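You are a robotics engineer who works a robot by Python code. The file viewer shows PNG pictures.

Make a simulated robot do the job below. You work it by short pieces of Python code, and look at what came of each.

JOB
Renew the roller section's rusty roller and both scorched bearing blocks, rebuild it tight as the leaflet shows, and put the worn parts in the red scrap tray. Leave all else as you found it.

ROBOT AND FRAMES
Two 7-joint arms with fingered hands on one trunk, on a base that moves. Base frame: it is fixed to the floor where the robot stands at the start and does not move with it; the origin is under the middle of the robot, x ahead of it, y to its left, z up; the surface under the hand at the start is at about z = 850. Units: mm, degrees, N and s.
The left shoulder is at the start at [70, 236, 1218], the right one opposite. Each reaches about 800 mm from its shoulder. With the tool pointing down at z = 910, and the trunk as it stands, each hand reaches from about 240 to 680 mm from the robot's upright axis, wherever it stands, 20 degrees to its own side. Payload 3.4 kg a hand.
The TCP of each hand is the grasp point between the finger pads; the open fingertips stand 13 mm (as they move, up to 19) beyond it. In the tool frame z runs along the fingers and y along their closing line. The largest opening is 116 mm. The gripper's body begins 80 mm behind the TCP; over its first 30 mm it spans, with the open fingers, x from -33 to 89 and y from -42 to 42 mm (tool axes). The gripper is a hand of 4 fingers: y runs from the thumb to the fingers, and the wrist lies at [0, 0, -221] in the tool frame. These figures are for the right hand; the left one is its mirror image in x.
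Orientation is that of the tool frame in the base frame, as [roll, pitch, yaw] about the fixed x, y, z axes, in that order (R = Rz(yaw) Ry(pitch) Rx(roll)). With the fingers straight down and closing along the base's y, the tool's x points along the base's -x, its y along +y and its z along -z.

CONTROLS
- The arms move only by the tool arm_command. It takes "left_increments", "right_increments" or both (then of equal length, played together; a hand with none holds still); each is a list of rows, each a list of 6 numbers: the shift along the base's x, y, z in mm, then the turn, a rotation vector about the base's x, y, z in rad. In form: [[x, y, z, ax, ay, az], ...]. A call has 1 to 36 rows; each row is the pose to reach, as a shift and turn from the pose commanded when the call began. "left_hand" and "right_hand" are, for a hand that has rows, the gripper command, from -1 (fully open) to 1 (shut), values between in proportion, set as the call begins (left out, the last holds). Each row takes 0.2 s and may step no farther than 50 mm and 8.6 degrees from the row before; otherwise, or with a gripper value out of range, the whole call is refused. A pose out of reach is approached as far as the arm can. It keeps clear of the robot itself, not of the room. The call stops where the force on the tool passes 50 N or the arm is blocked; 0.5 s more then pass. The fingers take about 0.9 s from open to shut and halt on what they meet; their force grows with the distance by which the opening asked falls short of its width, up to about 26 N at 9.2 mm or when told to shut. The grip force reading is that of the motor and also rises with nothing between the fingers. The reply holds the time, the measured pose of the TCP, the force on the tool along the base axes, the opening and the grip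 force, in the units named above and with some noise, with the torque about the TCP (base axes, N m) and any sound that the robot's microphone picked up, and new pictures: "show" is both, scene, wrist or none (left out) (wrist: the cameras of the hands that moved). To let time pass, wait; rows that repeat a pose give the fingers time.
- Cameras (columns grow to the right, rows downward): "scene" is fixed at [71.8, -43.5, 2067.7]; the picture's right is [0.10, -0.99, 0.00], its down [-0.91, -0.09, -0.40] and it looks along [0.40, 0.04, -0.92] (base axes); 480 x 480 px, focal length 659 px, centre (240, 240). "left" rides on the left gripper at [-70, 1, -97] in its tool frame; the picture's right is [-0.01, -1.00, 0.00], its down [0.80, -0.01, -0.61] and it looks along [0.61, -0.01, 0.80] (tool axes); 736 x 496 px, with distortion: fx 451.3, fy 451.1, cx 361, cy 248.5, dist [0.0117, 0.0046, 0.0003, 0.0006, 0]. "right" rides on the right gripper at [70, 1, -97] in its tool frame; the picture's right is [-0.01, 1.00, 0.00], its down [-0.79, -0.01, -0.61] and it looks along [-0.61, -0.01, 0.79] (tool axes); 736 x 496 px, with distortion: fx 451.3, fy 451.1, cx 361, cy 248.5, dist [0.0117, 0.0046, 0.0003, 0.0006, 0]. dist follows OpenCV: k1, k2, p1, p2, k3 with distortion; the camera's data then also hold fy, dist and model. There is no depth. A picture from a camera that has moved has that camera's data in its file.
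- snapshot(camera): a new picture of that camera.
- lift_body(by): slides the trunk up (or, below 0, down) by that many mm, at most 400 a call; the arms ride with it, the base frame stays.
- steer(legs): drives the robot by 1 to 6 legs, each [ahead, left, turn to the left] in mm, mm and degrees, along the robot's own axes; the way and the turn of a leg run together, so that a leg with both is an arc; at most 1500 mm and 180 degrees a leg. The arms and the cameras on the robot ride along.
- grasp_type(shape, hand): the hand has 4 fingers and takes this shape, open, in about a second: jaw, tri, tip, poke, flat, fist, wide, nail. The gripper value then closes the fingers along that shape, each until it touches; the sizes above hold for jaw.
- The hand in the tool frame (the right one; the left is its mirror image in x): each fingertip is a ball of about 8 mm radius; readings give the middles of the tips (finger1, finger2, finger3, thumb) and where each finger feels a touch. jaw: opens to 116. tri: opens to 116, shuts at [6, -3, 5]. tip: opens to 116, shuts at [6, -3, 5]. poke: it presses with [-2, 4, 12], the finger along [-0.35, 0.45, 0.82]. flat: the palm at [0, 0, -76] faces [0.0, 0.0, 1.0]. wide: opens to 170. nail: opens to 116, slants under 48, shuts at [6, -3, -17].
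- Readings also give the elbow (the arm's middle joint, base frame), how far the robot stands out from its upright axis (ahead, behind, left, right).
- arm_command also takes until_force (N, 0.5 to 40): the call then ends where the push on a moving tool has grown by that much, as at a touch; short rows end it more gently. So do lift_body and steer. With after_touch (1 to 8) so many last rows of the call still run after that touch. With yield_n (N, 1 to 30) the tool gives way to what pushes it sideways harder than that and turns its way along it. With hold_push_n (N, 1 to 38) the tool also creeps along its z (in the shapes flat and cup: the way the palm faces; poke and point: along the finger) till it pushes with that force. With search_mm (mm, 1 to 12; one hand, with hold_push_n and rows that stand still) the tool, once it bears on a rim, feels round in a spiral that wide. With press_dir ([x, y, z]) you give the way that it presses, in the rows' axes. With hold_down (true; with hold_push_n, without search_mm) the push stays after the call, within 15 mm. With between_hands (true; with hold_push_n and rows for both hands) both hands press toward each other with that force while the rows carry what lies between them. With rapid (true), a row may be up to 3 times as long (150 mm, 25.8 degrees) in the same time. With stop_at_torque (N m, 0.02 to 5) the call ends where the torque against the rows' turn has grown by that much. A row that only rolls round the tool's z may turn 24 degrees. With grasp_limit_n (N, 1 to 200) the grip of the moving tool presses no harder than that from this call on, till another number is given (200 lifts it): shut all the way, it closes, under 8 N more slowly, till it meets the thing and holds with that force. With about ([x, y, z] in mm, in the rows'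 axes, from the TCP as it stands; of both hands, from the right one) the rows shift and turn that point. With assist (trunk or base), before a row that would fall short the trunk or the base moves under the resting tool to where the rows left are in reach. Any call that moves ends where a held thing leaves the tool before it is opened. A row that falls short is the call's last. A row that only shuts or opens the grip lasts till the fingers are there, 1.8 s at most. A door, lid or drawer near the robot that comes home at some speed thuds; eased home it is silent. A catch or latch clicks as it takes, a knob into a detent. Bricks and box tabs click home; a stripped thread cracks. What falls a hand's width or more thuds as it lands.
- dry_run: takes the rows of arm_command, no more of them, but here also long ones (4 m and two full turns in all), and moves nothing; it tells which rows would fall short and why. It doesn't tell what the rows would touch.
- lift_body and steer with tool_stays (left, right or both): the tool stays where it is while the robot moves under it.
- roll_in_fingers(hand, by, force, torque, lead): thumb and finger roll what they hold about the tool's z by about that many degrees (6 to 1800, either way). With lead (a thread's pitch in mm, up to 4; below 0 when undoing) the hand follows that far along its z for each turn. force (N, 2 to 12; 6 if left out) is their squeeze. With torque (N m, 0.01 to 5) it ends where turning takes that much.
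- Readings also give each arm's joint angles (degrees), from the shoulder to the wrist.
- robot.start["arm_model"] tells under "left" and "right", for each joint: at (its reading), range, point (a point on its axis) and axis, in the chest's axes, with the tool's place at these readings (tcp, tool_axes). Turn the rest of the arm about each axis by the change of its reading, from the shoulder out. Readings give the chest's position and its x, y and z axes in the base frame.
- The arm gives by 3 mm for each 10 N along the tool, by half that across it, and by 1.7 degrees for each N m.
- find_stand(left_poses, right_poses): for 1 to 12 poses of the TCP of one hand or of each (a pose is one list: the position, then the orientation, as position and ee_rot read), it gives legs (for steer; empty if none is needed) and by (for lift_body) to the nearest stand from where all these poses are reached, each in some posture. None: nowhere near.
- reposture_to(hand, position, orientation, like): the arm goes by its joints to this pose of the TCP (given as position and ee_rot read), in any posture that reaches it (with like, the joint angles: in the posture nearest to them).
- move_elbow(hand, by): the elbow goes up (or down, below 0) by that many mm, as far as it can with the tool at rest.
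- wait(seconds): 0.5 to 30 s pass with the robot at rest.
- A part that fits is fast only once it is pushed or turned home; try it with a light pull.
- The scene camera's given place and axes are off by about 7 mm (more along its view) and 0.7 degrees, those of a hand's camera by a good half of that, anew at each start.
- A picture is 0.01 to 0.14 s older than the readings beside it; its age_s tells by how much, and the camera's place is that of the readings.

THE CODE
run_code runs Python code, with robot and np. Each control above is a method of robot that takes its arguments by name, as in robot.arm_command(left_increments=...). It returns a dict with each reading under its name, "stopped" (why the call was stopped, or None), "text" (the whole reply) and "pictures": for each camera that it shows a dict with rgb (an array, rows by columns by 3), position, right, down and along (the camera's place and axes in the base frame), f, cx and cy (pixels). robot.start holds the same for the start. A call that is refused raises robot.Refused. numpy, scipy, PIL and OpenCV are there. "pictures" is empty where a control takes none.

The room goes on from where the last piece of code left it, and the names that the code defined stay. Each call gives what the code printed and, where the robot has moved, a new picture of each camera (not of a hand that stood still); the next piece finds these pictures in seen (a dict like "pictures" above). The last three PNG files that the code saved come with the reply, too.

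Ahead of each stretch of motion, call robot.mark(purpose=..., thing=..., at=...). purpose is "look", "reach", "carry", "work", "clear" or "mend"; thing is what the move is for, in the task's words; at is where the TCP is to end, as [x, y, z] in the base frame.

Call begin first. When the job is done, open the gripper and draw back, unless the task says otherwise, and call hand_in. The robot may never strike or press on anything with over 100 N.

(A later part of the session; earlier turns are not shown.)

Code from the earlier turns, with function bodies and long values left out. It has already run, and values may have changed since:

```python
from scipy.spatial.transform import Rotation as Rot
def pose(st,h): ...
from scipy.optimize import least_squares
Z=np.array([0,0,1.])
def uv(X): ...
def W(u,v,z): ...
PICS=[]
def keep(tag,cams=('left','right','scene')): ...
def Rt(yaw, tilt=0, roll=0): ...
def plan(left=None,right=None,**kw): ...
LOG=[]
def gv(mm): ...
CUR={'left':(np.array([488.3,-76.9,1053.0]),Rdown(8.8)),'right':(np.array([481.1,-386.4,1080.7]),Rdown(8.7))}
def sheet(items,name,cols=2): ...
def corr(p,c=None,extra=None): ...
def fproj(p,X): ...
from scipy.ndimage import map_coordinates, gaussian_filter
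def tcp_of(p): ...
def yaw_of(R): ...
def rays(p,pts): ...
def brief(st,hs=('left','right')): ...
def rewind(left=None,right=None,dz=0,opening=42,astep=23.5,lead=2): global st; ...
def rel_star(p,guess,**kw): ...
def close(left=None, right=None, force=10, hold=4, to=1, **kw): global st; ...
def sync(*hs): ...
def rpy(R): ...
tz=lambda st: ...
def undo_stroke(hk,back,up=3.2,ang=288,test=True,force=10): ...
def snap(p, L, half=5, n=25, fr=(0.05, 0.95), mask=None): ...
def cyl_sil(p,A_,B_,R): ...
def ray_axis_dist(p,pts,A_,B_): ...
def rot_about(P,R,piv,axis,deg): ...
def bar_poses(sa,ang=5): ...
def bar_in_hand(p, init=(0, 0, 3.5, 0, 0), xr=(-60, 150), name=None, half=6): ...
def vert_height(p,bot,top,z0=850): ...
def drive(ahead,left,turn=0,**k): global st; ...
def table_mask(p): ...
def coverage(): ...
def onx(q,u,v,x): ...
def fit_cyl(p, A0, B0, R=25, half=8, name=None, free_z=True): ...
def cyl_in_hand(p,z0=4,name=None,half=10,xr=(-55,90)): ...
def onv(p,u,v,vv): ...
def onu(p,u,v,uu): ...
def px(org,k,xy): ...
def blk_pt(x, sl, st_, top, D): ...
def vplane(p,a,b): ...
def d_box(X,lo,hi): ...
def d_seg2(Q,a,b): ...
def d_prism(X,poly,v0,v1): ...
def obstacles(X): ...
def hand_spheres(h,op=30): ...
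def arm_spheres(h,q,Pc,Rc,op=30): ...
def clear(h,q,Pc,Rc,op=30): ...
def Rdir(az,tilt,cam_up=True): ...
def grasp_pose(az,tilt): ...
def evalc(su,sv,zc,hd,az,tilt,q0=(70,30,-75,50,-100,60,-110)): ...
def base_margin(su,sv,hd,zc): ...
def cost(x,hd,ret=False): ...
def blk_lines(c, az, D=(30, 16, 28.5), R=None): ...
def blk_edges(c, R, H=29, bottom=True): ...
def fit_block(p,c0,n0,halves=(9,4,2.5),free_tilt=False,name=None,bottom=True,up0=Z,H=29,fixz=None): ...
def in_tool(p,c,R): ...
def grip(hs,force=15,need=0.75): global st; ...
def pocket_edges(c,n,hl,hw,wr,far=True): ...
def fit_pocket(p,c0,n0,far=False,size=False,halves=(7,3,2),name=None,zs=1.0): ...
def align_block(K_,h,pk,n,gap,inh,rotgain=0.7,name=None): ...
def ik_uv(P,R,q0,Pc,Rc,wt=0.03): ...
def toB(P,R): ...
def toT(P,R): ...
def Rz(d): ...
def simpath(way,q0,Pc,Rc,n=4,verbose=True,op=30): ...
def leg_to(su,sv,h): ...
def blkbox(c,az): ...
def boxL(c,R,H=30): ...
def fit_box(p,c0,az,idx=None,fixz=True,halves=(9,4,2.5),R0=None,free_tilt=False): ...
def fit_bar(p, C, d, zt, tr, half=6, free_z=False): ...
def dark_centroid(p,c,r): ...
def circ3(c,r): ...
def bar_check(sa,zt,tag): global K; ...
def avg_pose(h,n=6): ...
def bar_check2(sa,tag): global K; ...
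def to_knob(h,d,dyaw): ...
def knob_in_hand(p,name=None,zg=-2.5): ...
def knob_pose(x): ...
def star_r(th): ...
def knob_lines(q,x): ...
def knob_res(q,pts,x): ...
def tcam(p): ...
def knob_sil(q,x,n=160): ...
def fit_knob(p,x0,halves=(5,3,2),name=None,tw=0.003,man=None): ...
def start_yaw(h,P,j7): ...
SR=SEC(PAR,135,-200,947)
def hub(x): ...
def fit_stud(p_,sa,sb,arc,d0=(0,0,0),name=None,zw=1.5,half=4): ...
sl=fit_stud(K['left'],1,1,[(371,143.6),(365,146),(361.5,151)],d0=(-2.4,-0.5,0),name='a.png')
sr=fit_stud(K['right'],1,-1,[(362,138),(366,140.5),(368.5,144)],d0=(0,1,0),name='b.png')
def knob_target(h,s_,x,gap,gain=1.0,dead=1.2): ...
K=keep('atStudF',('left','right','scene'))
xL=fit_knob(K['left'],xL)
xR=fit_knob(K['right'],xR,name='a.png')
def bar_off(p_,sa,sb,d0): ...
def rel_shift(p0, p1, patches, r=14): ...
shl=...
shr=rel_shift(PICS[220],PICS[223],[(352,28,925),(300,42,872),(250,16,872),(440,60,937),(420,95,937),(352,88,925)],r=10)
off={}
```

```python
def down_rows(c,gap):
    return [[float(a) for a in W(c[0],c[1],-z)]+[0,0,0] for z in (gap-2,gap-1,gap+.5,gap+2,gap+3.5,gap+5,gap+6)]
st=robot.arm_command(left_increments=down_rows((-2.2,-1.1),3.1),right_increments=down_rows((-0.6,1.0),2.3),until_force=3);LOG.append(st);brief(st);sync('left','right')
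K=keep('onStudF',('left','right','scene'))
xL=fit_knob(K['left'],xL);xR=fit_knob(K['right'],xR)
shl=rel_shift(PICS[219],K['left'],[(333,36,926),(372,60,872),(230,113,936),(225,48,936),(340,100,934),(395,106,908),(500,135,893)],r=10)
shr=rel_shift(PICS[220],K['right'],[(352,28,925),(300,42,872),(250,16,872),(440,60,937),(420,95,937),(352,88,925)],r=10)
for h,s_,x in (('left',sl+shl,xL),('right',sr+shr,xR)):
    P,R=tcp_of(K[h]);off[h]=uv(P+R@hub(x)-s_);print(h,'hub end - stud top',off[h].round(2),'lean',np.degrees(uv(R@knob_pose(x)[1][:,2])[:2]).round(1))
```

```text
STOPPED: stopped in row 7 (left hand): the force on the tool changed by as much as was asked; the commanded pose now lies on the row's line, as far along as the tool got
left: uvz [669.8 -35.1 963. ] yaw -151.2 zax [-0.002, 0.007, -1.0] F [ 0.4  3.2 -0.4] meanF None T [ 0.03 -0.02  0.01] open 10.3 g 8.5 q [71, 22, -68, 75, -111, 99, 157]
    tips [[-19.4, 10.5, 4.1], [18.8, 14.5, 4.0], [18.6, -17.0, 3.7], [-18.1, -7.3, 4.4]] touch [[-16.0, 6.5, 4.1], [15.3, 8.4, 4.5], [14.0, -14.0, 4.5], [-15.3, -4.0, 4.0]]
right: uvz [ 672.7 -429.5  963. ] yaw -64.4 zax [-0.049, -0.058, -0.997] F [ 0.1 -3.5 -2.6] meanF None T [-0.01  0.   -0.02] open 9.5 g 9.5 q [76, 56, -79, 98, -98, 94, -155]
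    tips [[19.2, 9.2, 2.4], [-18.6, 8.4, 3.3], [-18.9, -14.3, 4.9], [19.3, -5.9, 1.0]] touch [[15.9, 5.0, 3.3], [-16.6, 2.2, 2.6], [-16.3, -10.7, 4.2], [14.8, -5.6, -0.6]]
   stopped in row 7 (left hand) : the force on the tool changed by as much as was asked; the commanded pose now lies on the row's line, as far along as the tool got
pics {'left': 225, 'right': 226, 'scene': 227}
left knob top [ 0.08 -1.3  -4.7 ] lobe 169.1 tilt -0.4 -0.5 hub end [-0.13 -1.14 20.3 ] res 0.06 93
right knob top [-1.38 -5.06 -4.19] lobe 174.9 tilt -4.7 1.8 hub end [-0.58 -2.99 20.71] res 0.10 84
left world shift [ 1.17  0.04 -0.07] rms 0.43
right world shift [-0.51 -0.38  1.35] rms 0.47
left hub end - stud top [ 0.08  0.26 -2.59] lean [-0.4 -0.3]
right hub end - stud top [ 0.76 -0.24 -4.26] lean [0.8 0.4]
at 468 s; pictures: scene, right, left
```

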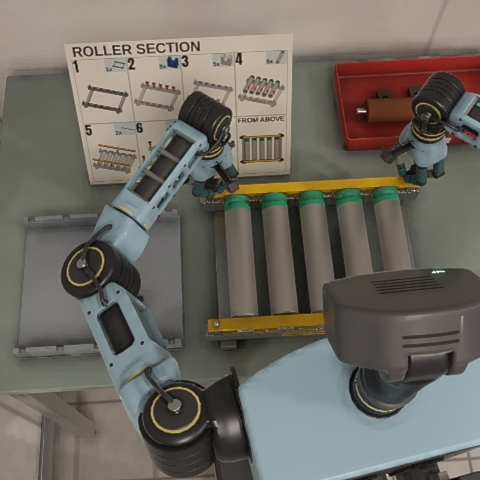

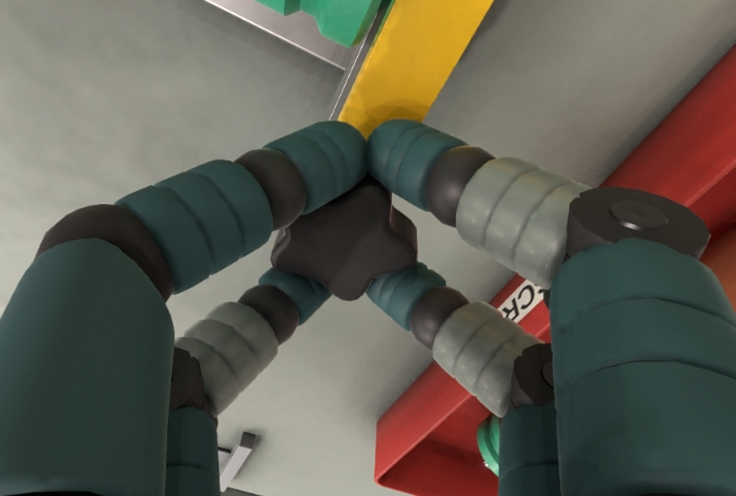

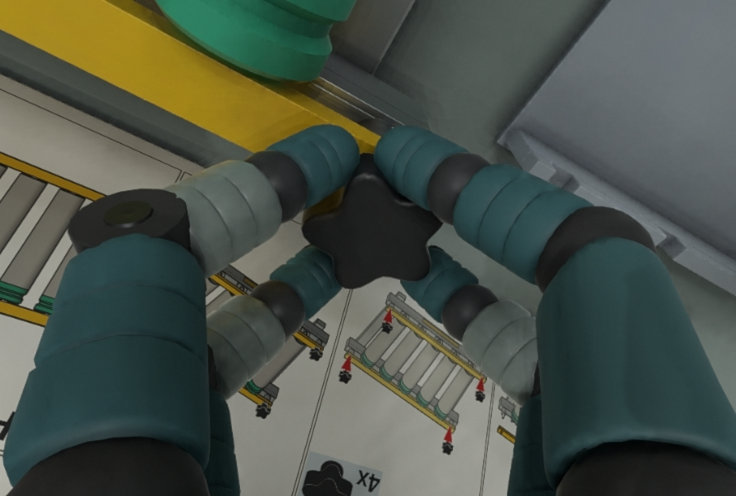

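```python
def screw(spec,deg,astep=22,hold=0,pitch=1.25,**kw):
    # spec: hand -> (knob axis point in the tool frame, side relief (du,dv,dz)); clockwise by deg about the vertical
    global st
    degs={h:(deg[h] if isinstance(deg,dict) else deg) for h in spec}
    n=int(np.ceil(max(degs.values())/astep));pl={};end={}
    for h,(c,rel) in spec.items():
        P,R=CUR[h];o=R@np.array(c,float);ax=-R[:,2] if astep>8.6 else Z;rows=[]
        for i in range(1,n+1):
            a=degs[h]*i/n;rv=-ax*np.radians(a);Q=Rot.from_rotvec(rv).as_matrix()
            rows.append([float(x) for x in np.r_[o-Q@o+W(*rel)*min(1,i/2)-Z*pitch*a/360,rv]])
        pl[h+'_increments']=rows+[rows[-1]]*hold;end[h]=(P+np.array(rows[-1][:3]),Q@R)
    st=robot.arm_command(**pl,**kw);LOG.append(st)
    for h in spec: CUR[h]=end[h] if not st.get('stopped') else pose(st,h)
    brief(st,list(spec));return st
robot.mark(purpose='work',thing='screw down the two far star knobs',at=[float(a) for a in SR+Z*13])
screw({'left':((0,-1.2,0),(0,0.6,-0.5)),'right':((-1.2,-4.6,2),(0,-0.6,-1.0))},300,astep=8.4,stop_at_torque=0.25)
K=keep('strokeF1',('left','right'))
xL=fit_knob(K['left'],xL,name='a.png');xR=fit_knob(K['right'],xR,name='b.png')
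for h,x in (('left',xL),('right',xR)):
    P,R=tcp_of(K[h]);print(h,'top',uv(P+R@x[:3]).round(1),'lean',np.degrees(uv(R@knob_pose(x)[1][:,2])[:2]).round(1))
```

```text
left: uvz [670.2 -33.9 960.8] yaw -91.3 zax [-0.009, 0.002, -1.0] F [0.7 0.6 0.3] meanF None T [-0.03 -0.03  0.06] open 9.4 g 6.6 q [82, 24, -85, 75, -98, 89, -141]
    tips [[-18.8, 11.5, 4.2], [18.9, 15.4, 3.6], [18.6, -17.0, 3.7], [-19.4, -6.5, 4.1]] touch [[-15.6, 6.5, 3.4], [14.7, 10.9, 4.6], [14.0, -14.1, 2.8], [-15.0, -4.1, 4.1]]
right: uvz [ 667.4 -429.5  962.5] yaw -4.5 zax [0.025, -0.067, -0.997] F [-0.1  2.5 -2.5] meanF None T [0.03 0.02 0.04] open 10.4 g 10.1 q [68, 58, -70, 103, -105, 95, 147]
    tips [[18.8, 8.5, 1.4], [-18.6, 8.4, 3.3], [-19.4, -13.2, 4.9], [19.3, -5.9, 1.0]] touch [[15.2, 4.8, 2.5], [-17.3, 3.5, 3.2], [-15.4, -10.5, 4.1], [14.7, -5.8, -1.2]]
pics {'left': 228, 'right': 229}
left knob top [ 0.2  -1.   -4.33] lobe 168.0 tilt -2.1 -0.6 hub end [-0.08 -0.1  20.66] res 0.11 93
right knob top [-1.34 -5.67 -3.89] lobe 171.1 tilt -5.7 3.5 hub end [ 0.18 -3.19 20.94] res 0.12 96
left top [669.7 -32.7 965.7] lean [ 1.8 -0.7]
right top [ 668.6 -434.1  967.8] lean [-1.6  2.1]
at 476 s; pictures: scene, right, left, a.png, b.png
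```

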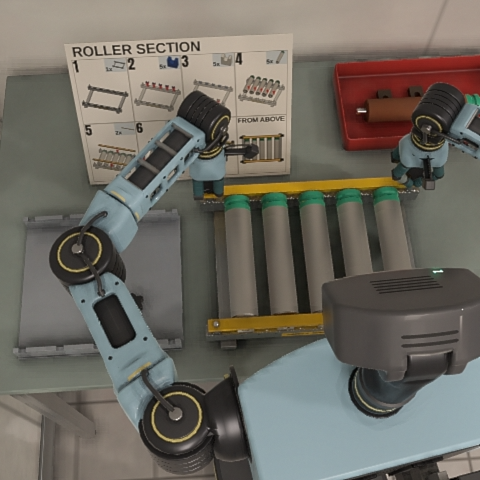

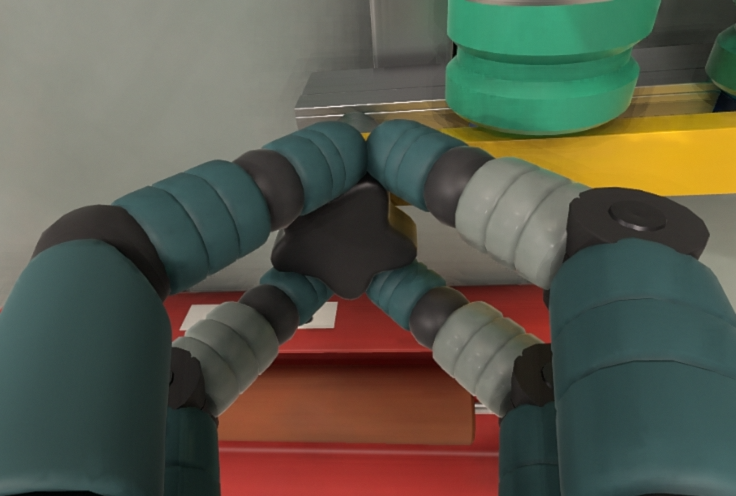

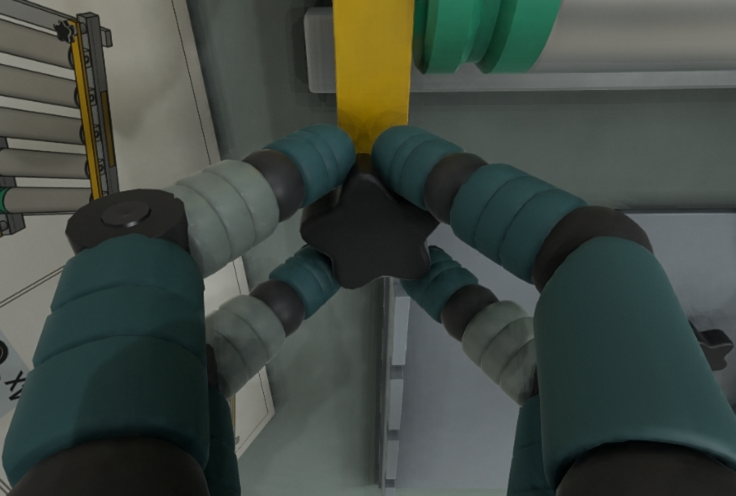

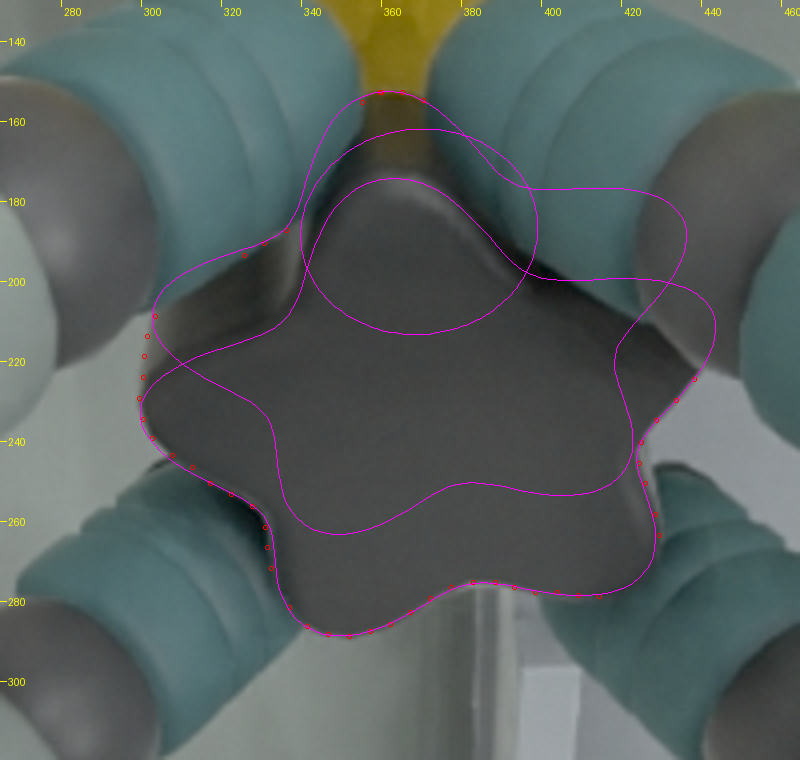

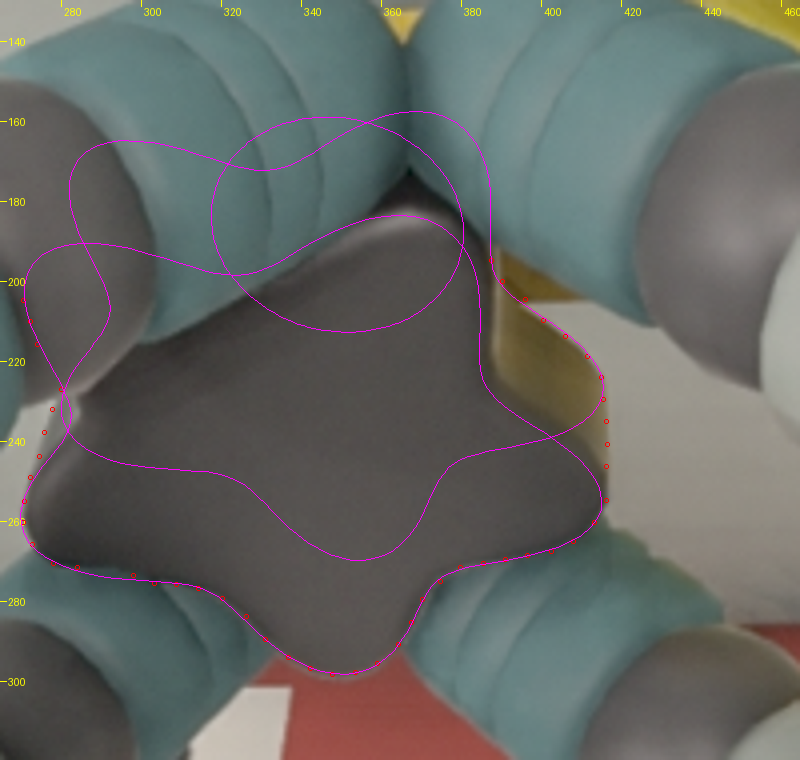

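```python
PL,RL=tcp_of(K['left']);PR,RR=tcp_of(K['right'])
cl=PL+RL@xL[:3];cr=PR+RR@xR[:3];CUR['left']=(PL,RL);CUR['right']=(PR,RR)
yl=yaw_of(RL);yr=yaw_of(RR)
cl=cl+W(0,0,0);cr=cr+W(0.4,0.5,0)
pl=plan(left=[(cl-Z*3.0,Rt(yl))],right=[(cr-Z*3.0,Rt(yr))],n=2)
for k in pl: pl[k]=[[0.]*6]*2+pl[k]
st=robot.arm_command(**pl,left_hand=gv(40),right_hand=gv(40));LOG.append(st)
CUR['left']=(cl-Z*3.0,Rt(yl));CUR['right']=(cr-Z*3.0,Rt(yr))
K=keep('openF1',('left','right'))
dl=rel_star(K['left'],cl);dr=rel_star(K['right'],cr)
```

```text
pics {'left': 230, 'right': 231}
star [668.58 -32.5  965.47  64.78] med res 0.12 n 209
   knob top - TCP [0.28 0.09 3.37] lobe phase in hand 12.1
star [ 670.57 -433.39  966.66    0.76] med res 0.13 n 224
   knob top - TCP [0.51 0.61 0.66] lobe phase in hand 5.1
at 478 s; pictures: scene, right, left
```

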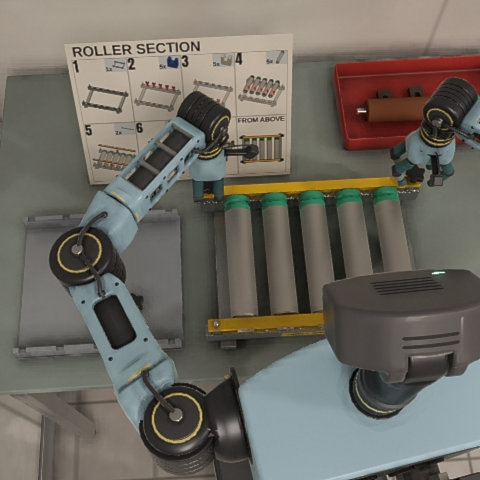

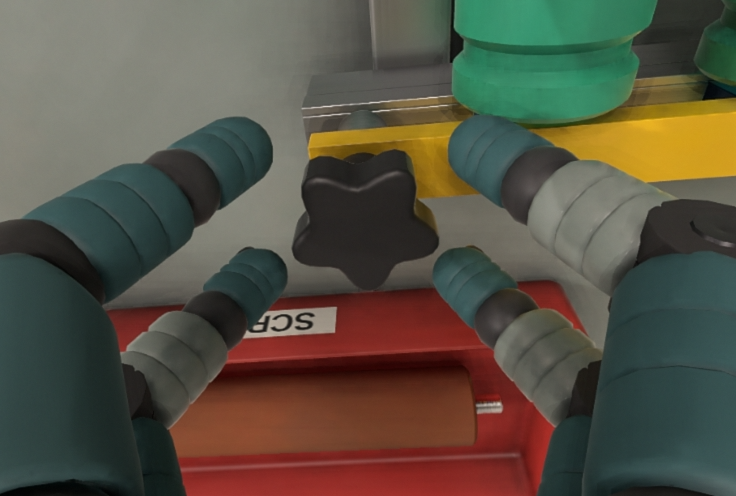

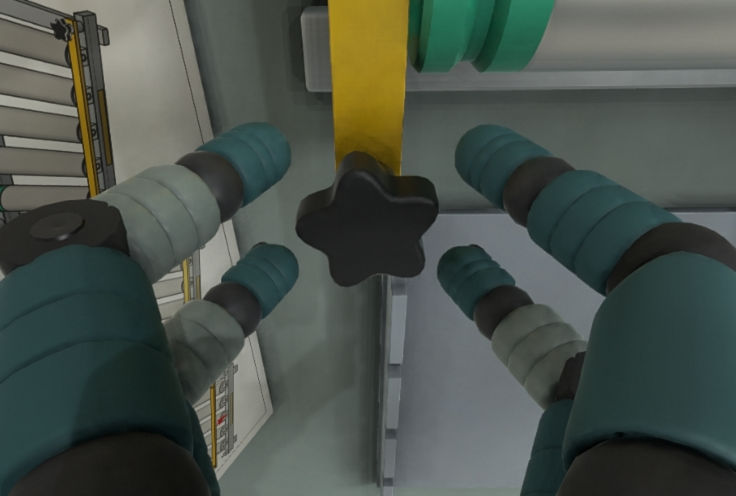

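```python
def rew(d,target=(288,288),hs=('left','right'),lead=0,opening=40):
    # d: hand -> (offset, phase) as measured before
    kw={h:t+d[h][1] for h,t in zip(hs,target)}
    return rewind(**kw,dz={h:(d[h][0][0]*.7,d[h][0][1]*.7,d[h][0][2]-2.8) for h in hs},opening=opening,lead=lead)
def measure(tag,hs=('left','right')):
    global K
    K=keep(tag,hs);out={}
    for h in hs:
        P,R=tcp_of(K[h]);out[h]=rel_star(K[h],P+Z*2.8)
    return out
def regrip(d,force=11):
    ph=lambda a:(a+18)%36-18
    kw={h:(d[h][0][0],d[h][0][1],float(np.clip(d[h][0][2]-2.8,-2,2))*.7,ph(d[h][1])) for h in d}
    close(**kw,force=force,hold=4)
    return grip(list(d),force=force,need=0.5)
rew({'left':dl,'right':dr})
d=measure('rewF1')
good=all(np.hypot(*d[h][0][:2])<3 and abs(d[h][0][2]-2.8)<3 for h in d);print(good)
if good:
    print(regrip(d))
    screw({'left':((0,0,0),(0,0,0)),'right':((0,0,0),(0,0,0))},300,stop_at_torque=0.3)
    K=keep('strokeF2',('left','right'))
```

```text
left: uvz [667.7 -33.7 963.3] yaw -150.9 zax [-0.007, 0.002, -1.0] F [ 0.3 -0.1  0.3] meanF None T [ 0.    0.02 -0.01] open 41.0 g 0.1 q [71, 22, -69, 75, -110, 98, 157]
    tips [[-19.4, 27.5, 4.5], [18.5, 29.1, 3.7], [18.6, -27.7, 4.8], [-18.8, -28.0, 4.8]] touch None
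right: uvz [ 669.2 -433.1  961.6] yaw -71.1 zax [-0.004, 0.001, -1.0] F [ 0.8  0.1 -0.5] meanF None T [0.01 0.02 0.02] open 39.8 g 0.2 q [74, 60, -78, 101, -98, 90, -149]
    tips [[18.9, 28.0, 4.5], [-19.0, 28.2, 4.0], [-19.0, -28.1, 3.3], [19.2, -27.7, 4.6]] touch None
pics {'left': 232, 'right': 233}
star [670.34 -32.45 965.54  64.95] med res 0.12 n 232
   knob top - TCP [ 0.45 -0.49  2.85] lobe phase in hand -0.1
star [ 669.94 -433.87  966.03    1.13] med res 0.22 n 241
   knob top - TCP [ 0.41 -0.32  3.63] lobe phase in hand 0.2
True
left: uvz [669.3 -34.  963.7] yaw -151.0 zax [-0.007, 0.002, -1.0] F [0.2 0.7 0.2] meanF [-0.2  0.4  0.2] T [0.   0.01 0.  ] open 14.1 g 2.1 q [71, 22, -69, 75, -110, 98, 157]
    tips [[-18.7, 11.8, 3.6], [19.4, 20.3, 5.0], [19.5, -19.0, 3.6], [-19.2, -12.7, 6.3]] touch [[-15.4, 5.6, 4.0], None, None, None]
right: uvz [ 668.9 -433.5  964.1] yaw -71.3 zax [-0.007, -0.001, -1.0] F [-1.5  1.2  0.7] meanF [-0.2  0.3  0.2] T [-0.01  0.01  0.01] open 12.8 g 2.8 q [74, 60, -78, 101, -98, 90, -149]
    tips [[18.7, 19.0, 4.4], [-18.8, 12.2, 5.0], [-19.2, -11.4, 5.0], [18.9, -18.6, 4.7]] touch [None, [-15.4, 6.2, 4.7], [-14.9, -5.9, 4.9], [15.5, -11.9, 5.4]]
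left: uvz [668.9 -32.2 962.2] yaw -151.0 zax [-0.007, 0.002, -1.0] F [-0.7  0.7  0.2] meanF [-0.7 -0.  -0.1] T [ 0.01 -0.   -0.04] open 11.8 g 8.8 q [71, 22, -69, 75, -110, 98, 157]
    tips [[-19.2, 9.8, 3.8], [19.4, 17.0, 4.9], [18.1, -17.5, 4.0], [-19.0, -10.1, 4.1]] touch [[-15.0, 6.6, 4.1], [13.8, 13.4, 4.0], [15.4, -11.6, 3.8], [-16.0, -4.5, 4.9]]
right: uvz [ 668.6 -433.7  962.5] yaw -71.3 zax [-0.007, -0.001, -1.0] F [-0.5  0.4 -0.2] meanF [-0.6  0.5 -0. ] T [ 0.04 -0.02 -0.02] open 13.5 g 7.5 q [74, 60, -78, 101, -98, 90, -149]
    tips [[19.1, 17.0, 3.4], [-19.5, 10.1, 5.3], [-18.5, -9.4, 3.3], [19.2, -15.0, 4.3]] touch [[14.1, 11.8, 4.0], [-15.9, 4.7, 3.8], [-15.8, -4.6, 3.9], [14.5, -11.6, 3.5]]
True
left: uvz [668.9 -34.2 961.4] yaw -91.4 zax [0.002, 0.002, -1.0] F [-1.6  1.   1.2] meanF None T [0.02 0.01 0.05] open 11.9 g 10.9 q [82, 24, -86, 75, -98, 89, -141]
    tips [[-19.2, 10.2, 2.9], [18.7, 15.5, 4.0], [19.4, -16.3, 3.7], [-19.2, -9.2, 4.4]] touch [[-15.4, 5.9, 2.6], [13.8, 13.5, 3.8], [15.2, -12.2, 4.2], [-15.5, -5.1, 3.3]]
right: uvz [ 667.2 -431.8  962.4] yaw -10.9 zax [-0.003, -0.007, -1.0] F [-3.9 -1.1  0. ] meanF None T [ 0.03 -0.01  0.03] open 12.7 g 11.0 q [66, 59, -68, 102, -102, 94, 151]
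    tips [[18.5, 15.3, 4.1], [-19.9, 10.9, 5.2], [-18.5, -9.4, 3.3], [18.9, -13.6, 4.2]] touch [[15.2, 11.1, 3.9], [-16.7, 6.6, 5.1], [-15.7, -5.1, 4.5], [14.2, -11.2, 4.0]]
pics {'left': 234, 'right': 235}
at 487 s; pictures: scene, right, left
```

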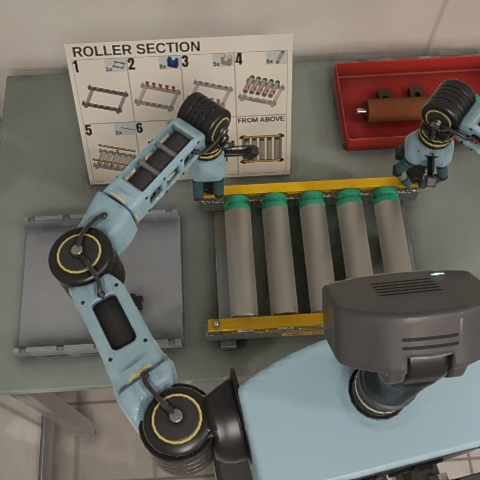

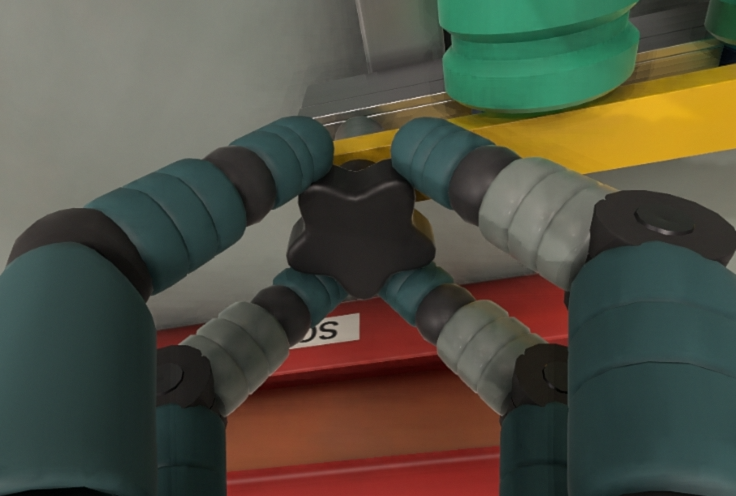

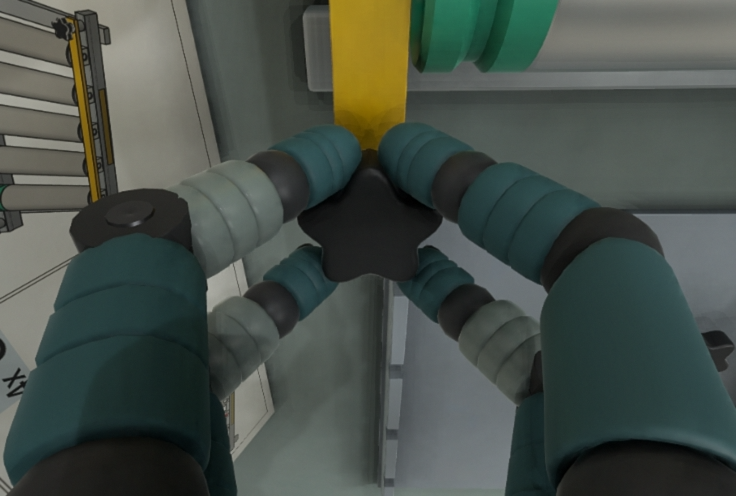

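```python
TOT={'left':600,'right':600}
def held(hs=('left','right'),lobe=None):
    out={}
    for h in hs:
        best=None
        x=fit_knob(K[h],[0,0,-3,(lobe[h] if lobe else 179),0,0],tw=0.05)
        P,R=tcp_of(K[h]);out[h]=(uv(R@x[:3]),(180-x[3]+18)%36-18)
    return out
def cycle(back,deg,lobe,tag,force=11,torque=0.3,hs=('left','right'),astep=22):
    global K
    d=held(hs,lobe)
    d={h:(np.array([d[h][0][0]*.5,d[h][0][1]*.5,d[h][0][2]]),d[h][1]) for h in hs}
    rew(d,target=[back[h] for h in hs],hs=hs,lead=2)
    d=measure('rew'+tag,hs)
    if not all(np.hypot(*d[h][0][:2])<3 and abs(d[h][0][2]-2.8)<3 for h in d): print('CHECK');return False
    if not regrip(d,force): print('GRIP?');return False
    if deg is None: return True
    screw({h:((0,0,0),(0,0,0)) for h in hs},deg,stop_at_torque=torque,astep=astep)
    K=keep('stroke'+tag,hs)
    if st.get('stopped'): return False
    for h in hs: TOT[h]+=deg[h]
    print(TOT);return True
ok=cycle({'left':288,'right':288},{'left':310,'right':302},{'left':179,'right':178},'F3')
```

```text
left knob top [-0.07  0.14 -3.23] lobe 178.5 tilt -0.6 0.0 hub end [-0.06  0.42 21.77] res 0.07 85
right knob top [-0.86 -0.28 -4.13] lobe 176.9 tilt -0.0 1.9 hub end [-0.03 -0.26 20.86] res 0.12 126
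left: uvz [669.8 -32.9 963. ] yaw -161.7 zax [-0.002, 0.001, -1.0] F [0.2 0.7 0.1] meanF None T [ 0.03 -0.02 -0.01] open 40.9 g 0.0 q [72, 22, -70, 75, -110, 98, 147]
    tips [[-19.2, 28.3, 4.6], [19.2, 28.3, 4.5], [19.5, -28.2, 4.8], [-18.3, -28.4, 4.7]] touch None
right: uvz [ 669.6 -433.2  963.6] yaw -80.1 zax [-0.002, 0.001, -1.0] F [-0.6  0.2 -0.4] meanF None T [-0.01  0.02  0.  ] open 41.2 g 0.1 q [74, 60, -77, 101, -98, 90, -140]
    tips [[19.5, 28.1, 3.7], [-19.4, 28.5, 3.7], [-18.6, -27.4, 3.7], [18.2, -28.0, 5.3]] touch None
pics {'left': 236, 'right': 237}
star [668.05 -33.88 965.46  54.58] med res 0.10 n 205
   knob top - TCP [-0.62  0.    2.89] lobe phase in hand 0.2
star [ 669.4  -433.39  965.03   65.26] med res 0.18 n 227
   knob top - TCP [-0.77  0.46  1.9 ] lobe phase in hand 1.2
left: uvz [669.8 -32.7 962. ] yaw -161.2 zax [-0.003, 0.004, -1.0] F [0.3 0.4 0. ] meanF [0.2 0.4 0.5] T [0.02 0.03 0.04] open 10.2 g 9.5 q [72, 22, -70, 75, -110, 98, 147]
    tips [[-18.7, 11.9, 5.0], [18.4, 18.5, 5.5], [19.0, -17.7, 4.6], [-18.3, -10.9, 4.7]] touch [[-17.6, 5.2, 4.7], [14.2, 13.1, 4.6], [14.7, -12.2, 4.9], [-14.6, -5.1, 5.2]]
right: uvz [ 669.1 -431.6  962.3] yaw -78.6 zax [-0.004, 0.003, -1.0] F [-0.9  0.1  0. ] meanF [-0.1 -0.1  0.1] T [-0.03 -0.03 -0.02] open 17.0 g 3.9 q [74, 60, -77, 101, -98, 90, -141]
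    tips [[18.6, 18.1, 5.2], [-19.1, 16.4, 3.9], [-19.0, -12.4, 5.1], [18.0, -17.6, 5.0]] touch [[13.5, 12.8, 5.0], None, [-14.6, -6.7, 5.7], None]
left: uvz [668.  -32.4 961.8] yaw -161.3 zax [-0.003, 0.004, -1.0] F [-0.2  1.8 -0.9] meanF [-0.1  1.2 -0.1] T [ 0.04  0.   -0.04] open 9.1 g 7.5 q [72, 22, -70, 75, -110, 98, 147]
    tips [[-19.0, 10.9, 3.8], [18.3, 17.0, 3.1], [19.0, -15.4, 3.8], [-18.8, -9.8, 4.3]] touch [[-16.4, 6.3, 3.9], [16.1, 11.6, 4.3], [13.8, -11.6, 3.5], [-15.8, -3.9, 4.4]]
right: uvz [ 669.4 -431.2  962.7] yaw -78.7 zax [-0.004, 0.003, -1.0] F [-1.4  0.5  0.7] meanF [-0.9 -0.5  0. ] T [ 0.03 -0.   -0.02] open 14.7 g 7.5 q [74, 60, -77, 102, -98, 90, -141]
    tips [[18.6, 15.7, 4.2], [-19.1, 11.6, 2.9], [-19.3, -11.0, 4.3], [18.2, -15.5, 3.6]] touch [[13.7, 10.8, 4.2], [-16.1, 7.2, 2.7], [-16.6, -5.8, 4.3], [15.6, -10.3, 4.0]]
left: uvz [668.3 -34.6 960.6] yaw -111.6 zax [0.002, 0.005, -1.0] F [-0.1  0.7  0.1] meanF None T [-0.04  0.02  0.08] open 9.8 g 7.7 q [82, 24, -86, 75, -97, 89, -161]
    tips [[-18.5, 11.2, 3.8], [18.6, 16.4, 3.8], [19.0, -14.7, 4.4], [-18.8, -9.8, 4.3]] touch [[-16.5, 7.6, 3.9], [15.1, 10.7, 3.3], [14.3, -10.8, 4.2], [-14.7, -3.9, 4.4]]
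right: uvz [ 668.1 -431.9  960.6] yaw -21.1 zax [0.001, -0.002, -1.0] F [-3.   1.1 -0.2] meanF None T [-0.03 -0.09  0.01] open 13.7 g 10.9 q [66, 59, -68, 102, -102, 93, 161]
    tips [[18.8, 12.0, 2.9], [-19.3, 11.8, 2.4], [-18.4, -10.4, 4.1], [18.3, -10.6, 2.1]] touch [[13.5, 9.0, 2.9], [-16.1, 6.2, 3.1], [-15.2, -7.3, 3.2], [13.9, -10.7, 1.6]]
pics {'left': 238, 'right': 239}
{'left': 910, 'right': 902}
at 498 s; pictures: scene, right, left
```

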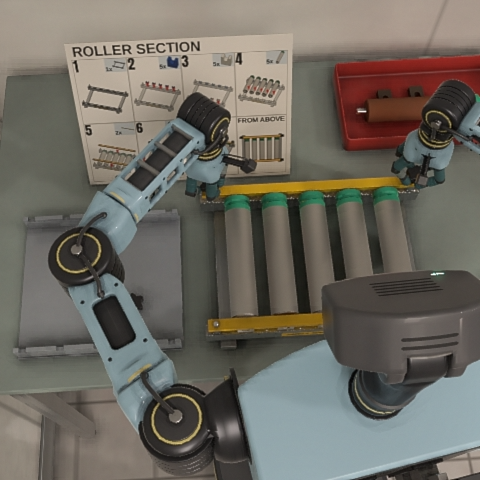

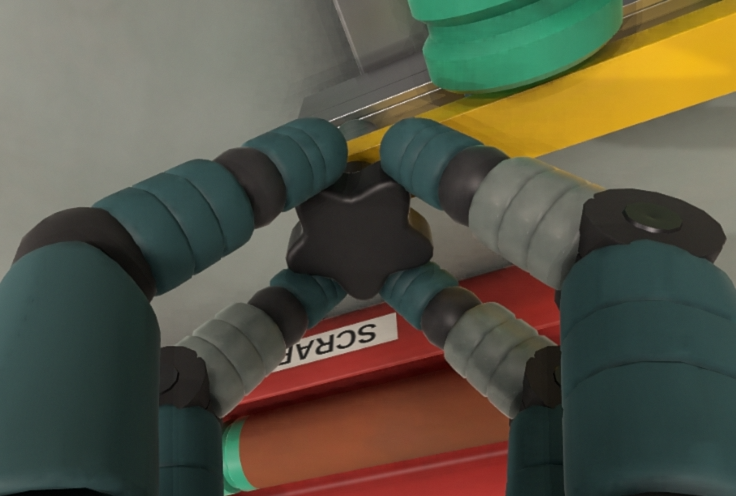

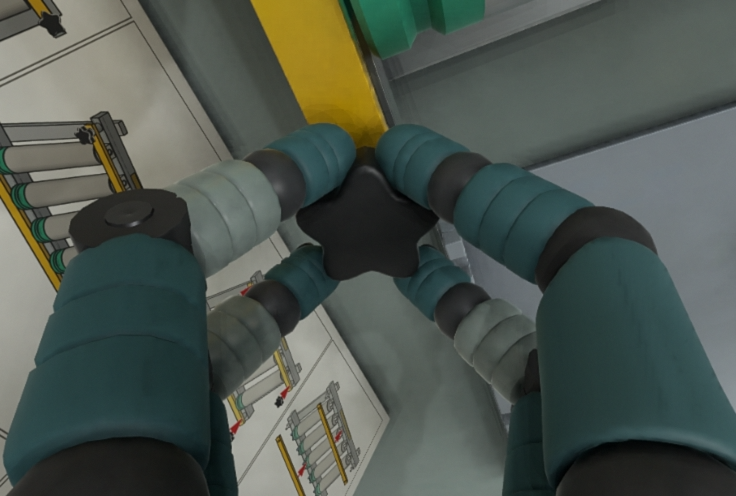

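```python
ok=cycle({'left':324,'right':324},{'left':324,'right':324},{'left':178,'right':177},'F4',astep=23.2)
```

```text
left knob top [-0.64  0.46 -2.73] lobe 175.4 tilt 0.2 0.2 hub end [-0.55  0.38 22.27] res 0.05 90
right knob top [-1.39 -0.88 -3.47] lobe 175.2 tilt -0.6 0.6 hub end [-1.12 -0.6  21.53] res 0.09 105
left: uvz [668.5 -34.8 960.4] yaw -143.0 zax [-0.006, 0.005, -1.0] F [ 0.7 -0.1  0.7] meanF None T [0.   0.01 0.02] open 40.4 g 0.0 q [71, 22, -69, 75, -111, 98, 165]
    tips [[-19.7, 28.1, 5.3], [18.6, 28.5, 4.7], [19.5, -28.3, 4.6], [-18.8, -28.1, 5.1]] touch None
right: uvz [ 668.9 -433.7  963.4] yaw -51.7 zax [-0.002, 0.003, -1.0] F [-0.  -0.3  0.2] meanF None T [-0.01  0.02  0.01] open 40.4 g 0.0 q [74, 61, -78, 102, -98, 90, -168]
    tips [[19.5, 28.5, 5.8], [-19.6, 27.0, 4.4], [-19.3, -27.3, 3.8], [18.1, -28.5, 5.3]] touch None
pics {'left': 240, 'right': 241}
star [668.99 -32.67 962.96  36.53] med res 0.11 n 225
   knob top - TCP [-0.32  0.33  2.58] lobe phase in hand 35.5
star [ 669.32 -434.49  964.86   55.64] med res 0.12 n 201
   knob top - TCP [0.54 0.32 0.75] lobe phase in hand 35.4
left: uvz [668.7 -33.  962. ] yaw -143.2 zax [-0.005, 0.003, -1.0] F [-0.1  0.4  0.8] meanF [-0.2 -0.   0.2] T [0.03 0.01 0.02] open 14.1 g 6.6 q [71, 22, -69, 75, -111, 98, 165]
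    tips [[-18.9, 18.7, 4.7], [18.9, 12.2, 5.9], [18.9, -11.5, 4.7], [-19.2, -17.7, 5.0]] touch [None, [15.6, 5.9, 5.0], [15.6, -6.6, 5.1], None]
right: uvz [ 668.9 -433.6  961.3] yaw -52.3 zax [-0.002, 0.0, -1.0] F [-0.3 -0.1  0.6] meanF [-0.1 -0.4  0.1] T [-0.01  0.    0.02] open 12.2 g 4.1 q [74, 60, -78, 101, -98, 90, -168]
    tips [[18.7, 11.8, 4.2], [-18.5, 20.0, 4.4], [-19.6, -19.5, 5.2], [19.2, -12.3, 5.1]] touch [[15.0, 5.7, 4.9], None, None, [16.7, -4.1, 5.3]]
left: uvz [668.6 -34.7 959.2] yaw -143.1 zax [-0.005, 0.003, -1.0] F [-0.9 -0.3  0.4] meanF [-0.2 -0.5  0.4] T [0.02 0.01 0.07] open 12.9 g 8.2 q [71, 22, -69, 75, -111, 98, 165]
    tips [[-19.1, 16.6, 3.9], [18.9, 9.4, 5.2], [18.7, -9.5, 3.8], [-18.7, -14.7, 4.0]] touch [[-13.6, 12.0, 4.1], [16.5, 4.7, 4.6], [16.2, -6.3, 4.0], [-14.6, -12.5, 4.0]]
right: uvz [ 668.7 -433.4  961.8] yaw -52.3 zax [-0.002, 0.0, -1.0] F [-1.4 -2.2  0.2] meanF [-1.  -1.   0.2] T [-0.06 -0.    0.02] open 10.5 g 8.1 q [74, 60, -78, 101, -98, 90, -168]
    tips [[18.8, 10.0, 3.7], [-19.1, 17.1, 3.8], [-19.5, -16.9, 3.7], [19.9, -10.2, 3.6]] touch [[13.9, 5.3, 3.8], [-14.3, 13.2, 3.3], [-14.7, -12.3, 4.7], [16.1, -4.9, 4.3]]
left: uvz [669.7 -35.2 958.4] yaw -107.5 zax [-0.001, 0.002, -1.0] F [ 0.6 -2.  -2.3] meanF None T [-0.04 -0.04  0.01] open 13.0 g 10.8 q [82, 24, -86, 75, -97, 88, -157]
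    tips [[-18.3, 14.0, 3.7], [18.2, 9.8, 3.5], [18.8, -11.1, 3.8], [-18.6, -14.4, 3.9]] touch [[-13.8, 12.3, 4.7], [15.7, 6.0, 4.4], [15.1, -5.7, 4.4], [-14.2, -12.0, 3.4]]
right: uvz [ 668.1 -433.9  958.1] yaw -16.7 zax [-0.002, -0.001, -1.0] F [-3.4 -2.9  1. ] meanF None T [-0.01  0.02 -0.02] open 10.4 g 11.2 q [66, 59, -69, 102, -102, 93, 156]
    tips [[18.8, 10.0, 3.7], [-19.1, 17.1, 3.8], [-18.9, -16.7, 3.9], [18.5, -9.0, 5.0]] touch [[14.9, 5.8, 3.8], [-14.4, 12.8, 4.1], [-15.4, -11.6, 4.7], [16.5, -4.8, 4.3]]
pics {'left': 242, 'right': 243}
{'left': 1234, 'right': 1226}
at 510 s; pictures: scene, right, left
```

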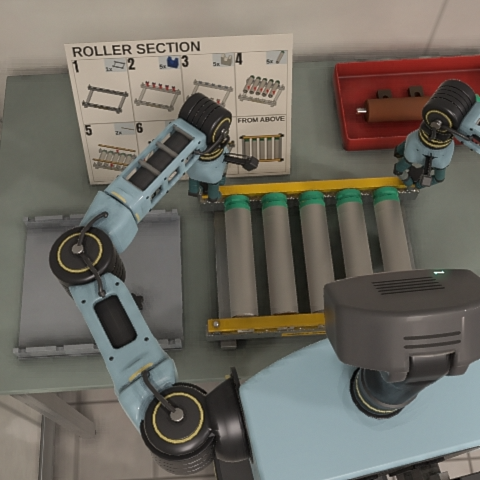

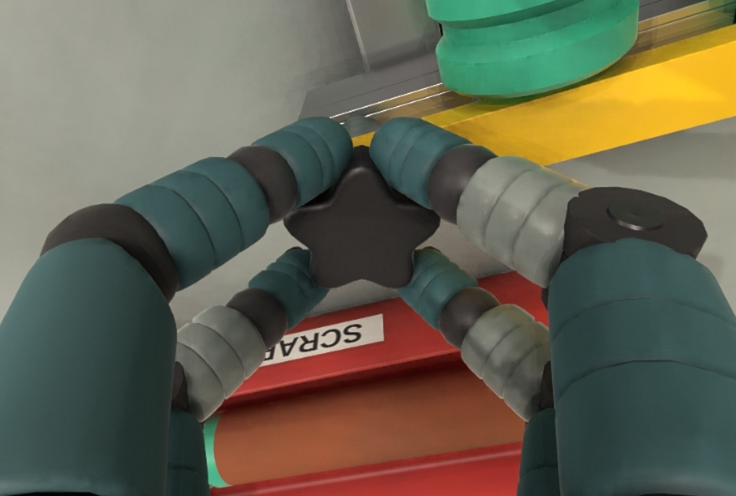

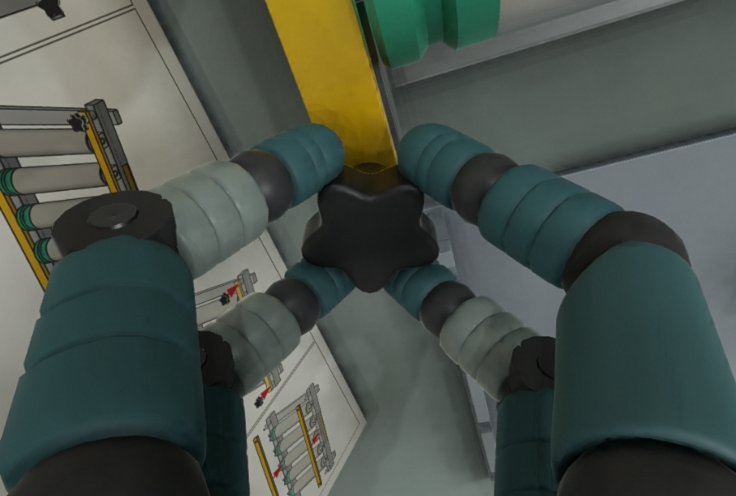

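```python
ok=cycle({'left':324,'right':288},{'left':176,'right':176},{'left':215,'right':215},'F5',force=12)
if ok:
    y0={h:yaw_of(CUR[h][1]) for h in ('left','right')}
    screw({h:((0,0,0),(0,0,0)) for h in ('left','right')},100,astep=8.61,stop_at_torque=0.2)
    print({h:(y0[h]-yaw_of(CUR[h][1]))%360 for h in y0});print(st['text'])
    K=keep('tightF',('left','right'));print(held(lobe={'left':178,'right':214}))
```

```text
left knob top [ 0.78  0.07 -3.85] lobe 214.9 tilt 0.5 -0.3 hub end [ 0.64 -0.12 21.15] res 0.11 126
right knob top [-0.59  0.32 -2.79] lobe 216.0 tilt -0.7 0.4 hub end [-0.43  0.64 22.2 ] res 0.05 82
left: uvz [668.7 -33.3 961.9] yaw -142.3 zax [-0.003, 0.004, -1.0] F [ 0.8  0.1 -0.4] meanF None T [ 0.    0.01 -0.01] open 41.5 g 0.1 q [72, 22, -71, 75, -109, 97, 166]
    tips [[-18.6, 27.6, 3.9], [19.6, 28.4, 4.6], [18.3, -28.0, 4.0], [-17.5, -27.6, 3.9]] touch None
right: uvz [ 668.7 -431.4  961.1] yaw -88.7 zax [-0.002, 0.002, -1.0] F [ 0.5 -0.1  0. ] meanF None T [ 0.01 -0.01  0.01] open 41.1 g 0.1 q [72, 60, -76, 101, -99, 90, -131]
    tips [[18.9, 27.4, 4.3], [-18.8, 29.2, 3.8], [-18.3, -28.9, 3.9], [18.8, -27.8, 4.1]] touch None
pics {'left': 244, 'right': 245}
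star [667.99 -33.64 962.53   1.24] med res 0.11 n 182
   knob top - TCP [ 0.58 -0.5   0.71] lobe phase in hand -0.5
star [ 669.92 -432.69  962.7    18.76] med res 0.16 n 216
   knob top - TCP [ 0.15 -0.89  2.43] lobe phase in hand 35.4
left: uvz [668.8 -34.6 959.3] yaw -142.8 zax [-0.004, 0.006, -1.0] F [ 0.2  0.5 -0.7] meanF [ 0.1  0.1 -0.2] T [-0.03 -0.01 -0.06] open 12.8 g 1.9 q [72, 22, -71, 75, -109, 97, 166]
    tips [[-18.8, 11.9, 3.7], [18.6, 19.4, 4.2], [18.9, -20.2, 4.9], [-18.1, -12.2, 5.9]] touch [None, None, None, [-16.9, -5.1, 4.9]]
right: uvz [ 668.7 -433.9  960.8] yaw -89.2 zax [-0.005, 0.002, -1.0] F [-0.2  0.  -0.5] meanF [-0.   0.1  0.3] T [ 0.01 -0.02  0.02] open 12.2 g 0.1 q [75, 60, -79, 101, -98, 89, -131]
    tips [[19.5, 14.7, 5.2], [-18.5, 19.1, 5.0], [-19.0, -20.6, 5.2], [19.0, -11.5, 5.4]] touch [None, None, None, [16.6, -5.3, 4.8]]
left: uvz [669.8 -33.8 960.7] yaw -142.8 zax [-0.004, 0.006, -1.0] F [-0.3  0.   0.4] meanF [-0.3  0.3  0.3] T [ 0.02 -0.02  0.  ] open 12.9 g 7.8 q [72, 22, -71, 75, -109, 97, 166]
    tips [[-18.2, 10.1, 3.8], [19.9, 16.6, 3.5], [18.3, -16.8, 3.6], [-18.4, -9.2, 3.9]] touch [[-16.3, 4.5, 3.3], [15.0, 12.2, 4.2], [15.8, -11.7, 3.7], [-17.0, -4.5, 3.3]]
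right: uvz [ 669.6 -434.2  959.1] yaw -89.2 zax [-0.005, 0.002, -1.0] F [0.2 0.5 0.2] meanF [-0.  -0.2  0.3] T [ 0.01 -0.01 -0.02] open 12.1 g 8.0 q [75, 60, -79, 101, -98, 89, -131]
    tips [[18.7, 9.4, 3.7], [-18.5, 17.3, 4.3], [-19.3, -17.3, 4.0], [19.1, -9.6, 4.1]] touch [[16.2, 3.9, 4.2], [-15.3, 12.2, 4.3], [-15.7, -12.4, 3.8], [16.5, -5.3, 4.5]]
left: uvz [669.2 -34.3 958.1] yaw 41.2 zax [-0.002, 0.005, -1.0] F [ 0.1  2.4 -0.8] meanF None T [0.01 0.02 0.05] open 12.8 g 12.2 q [79, 24, -82, 75, -101, 91, -9]
    tips [[-18.2, 10.1, 3.8], [18.6, 15.7, 3.9], [19.5, -15.8, 3.9], [-18.7, -9.8, 3.8]] touch [[-15.8, 5.8, 3.9], [15.4, 11.4, 3.8], [14.8, -12.2, 4.8], [-17.1, -3.9, 2.9]]
right: uvz [ 668.8 -433.5  958.1] yaw 94.8 zax [0.001, 0.005, -1.0] F [-2.7 -2.3 -0.2] meanF None T [-0.03  0.    0.04] open 12.0 g 11.6 q [69, 60, -72, 101, -100, 91, 45]
    tips [[18.7, 9.4, 3.7], [-18.5, 17.3, 4.3], [-18.7, -16.1, 3.9], [19.1, -9.6, 4.1]] touch [[15.8, 3.2, 3.5], [-14.6, 12.2, 3.2], [-15.9, -11.9, 4.3], [17.1, -5.5, 4.2]]
pics {'left': 246, 'right': 247}
{'left': 1410, 'right': 1402}
left: uvz [669.7 -32.7 956.8] yaw -58.8 zax [-0.002, 0.003, -1.0] F [ 1.4  6.  -0.7] meanF None T [-0.01 -0.03  0.18] open 12.6 g 11.7 q [82, 24, -86, 75, -98, 89, -108]
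    tips [[-18.5, 10.6, 3.8], [18.3, 15.2, 3.6], [19.5, -15.8, 3.9], [-18.1, -9.1, 2.9]] touch [[-16.6, 5.6, 4.0], [16.9, 9.5, 3.2], [13.9, -14.9, 4.5], [-16.4, -3.2, 3.6]]
right: uvz [ 669.  -433.5  957.9] yaw -5.1 zax [-0.002, -0.003, -1.0] F [-1.6 -3.8 -0.5] meanF None T [-0.04  0.07  0.14] open 11.8 g 12.2 q [66, 59, -68, 101, -102, 93, 144]
    tips [[18.8, 7.6, 4.2], [-18.4, 15.8, 3.3], [-18.6, -15.2, 5.1], [18.2, -12.4, 3.8]] touch [[15.2, 4.4, 4.3], [-14.2, 12.4, 3.0], [-15.3, -9.7, 4.4], [17.6, -7.3, 4.0]]
{'left': 99.99999999999996, 'right': 100.0}
time_s: 524.0
left_position: [667.2, 66.7, 956.8]
left_ee_rot: [180.0, -0.2, 129.7]
left_wrist_force: [0.5, 6.1, -0.7]
left_torque: [-0.01, -0.03, 0.18]
left_opening: 12.6
left_grasp_force: 11.7
left_shape: tip
left_fingertips: [[-18.5, 10.6, 3.8], [18.3, 15.2, 3.6], [19.5, -15.8, 3.9], [-18.1, -9.1, 2.9]]
left_touch: [[-16.6, 5.6, 4.0], [16.9, 9.5, 3.2], [13.9, -14.9, 4.5], [-16.4, -3.2, 3.6]]
left_joint angles: [81.5, 24.2, -85.6, 74.9, -97.9, 88.9, -108.3]
left_elbow: [391.4, 202.4, 1191.3]
right_position: [725.7, -329.9, 957.9]
right_ee_rot: [-179.8, -0.1, -176.6]
right_wrist_force: [-1.0, -4.0, -0.5]
right_torque: [-0.05, 0.06, 0.14]
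right_opening: 11.8
right_grasp_force: 12.2
right_shape: tip
right_fingertips: [[18.8, 7.6, 4.2], [-18.4, 15.8, 3.3], [-18.6, -15.2, 5.1], [18.2, -12.4, 3.8]]
right_touch: [[15.2, 4.4, 4.3], [-14.2, 12.4, 3.0], [-15.3, -9.7, 4.4], [17.6, -7.3, 4.0]]
right_joint angles: [65.8, 59.3, -68.2, 101.3, -101.9, 93.1, 144.5]
right_elbow: [536.3, -571.1, 1170.9]
left joints allow a turn about the tool's z of: [60.0, -280.0]
right joints allow a turn about the tool's z of: [30.0, -310.0]
trunk travel left (down, up): [-734.0, 206.0]
robot x, y, heading: [181.6, -209.6, 18.3]
stands out: [606.0, 263.0, 389.0, 530.0]
chest position: [185.3, -205.7, 1228.5]
chest axes: [[0.9487, 0.316, -0.0036], [-0.316, 0.9487, 0.0003], [0.0035, 0.0009, 1.0]]
pics {'left': 248, 'right': 249}
left knob top [-0.71 -0.55 -3.64] lobe 173.2 tilt -1.0 0.1 hub end [-0.69 -0.12 21.36] res 0.05 81
right knob top [ 0.23  0.32 -3.11] lobe 207.8 tilt 0.2 0.2 hub end [ 0.3   0.23 21.89] res 0.10 92
{'left': (array([-0.1 , -0.91,  3.64]), np.float64(6.840134027846432)), 'right': (array([-0.19,  0.34,  3.11]), np.float64(8.248522474424021))}
at 524 s; pictures: scene, right, left
```

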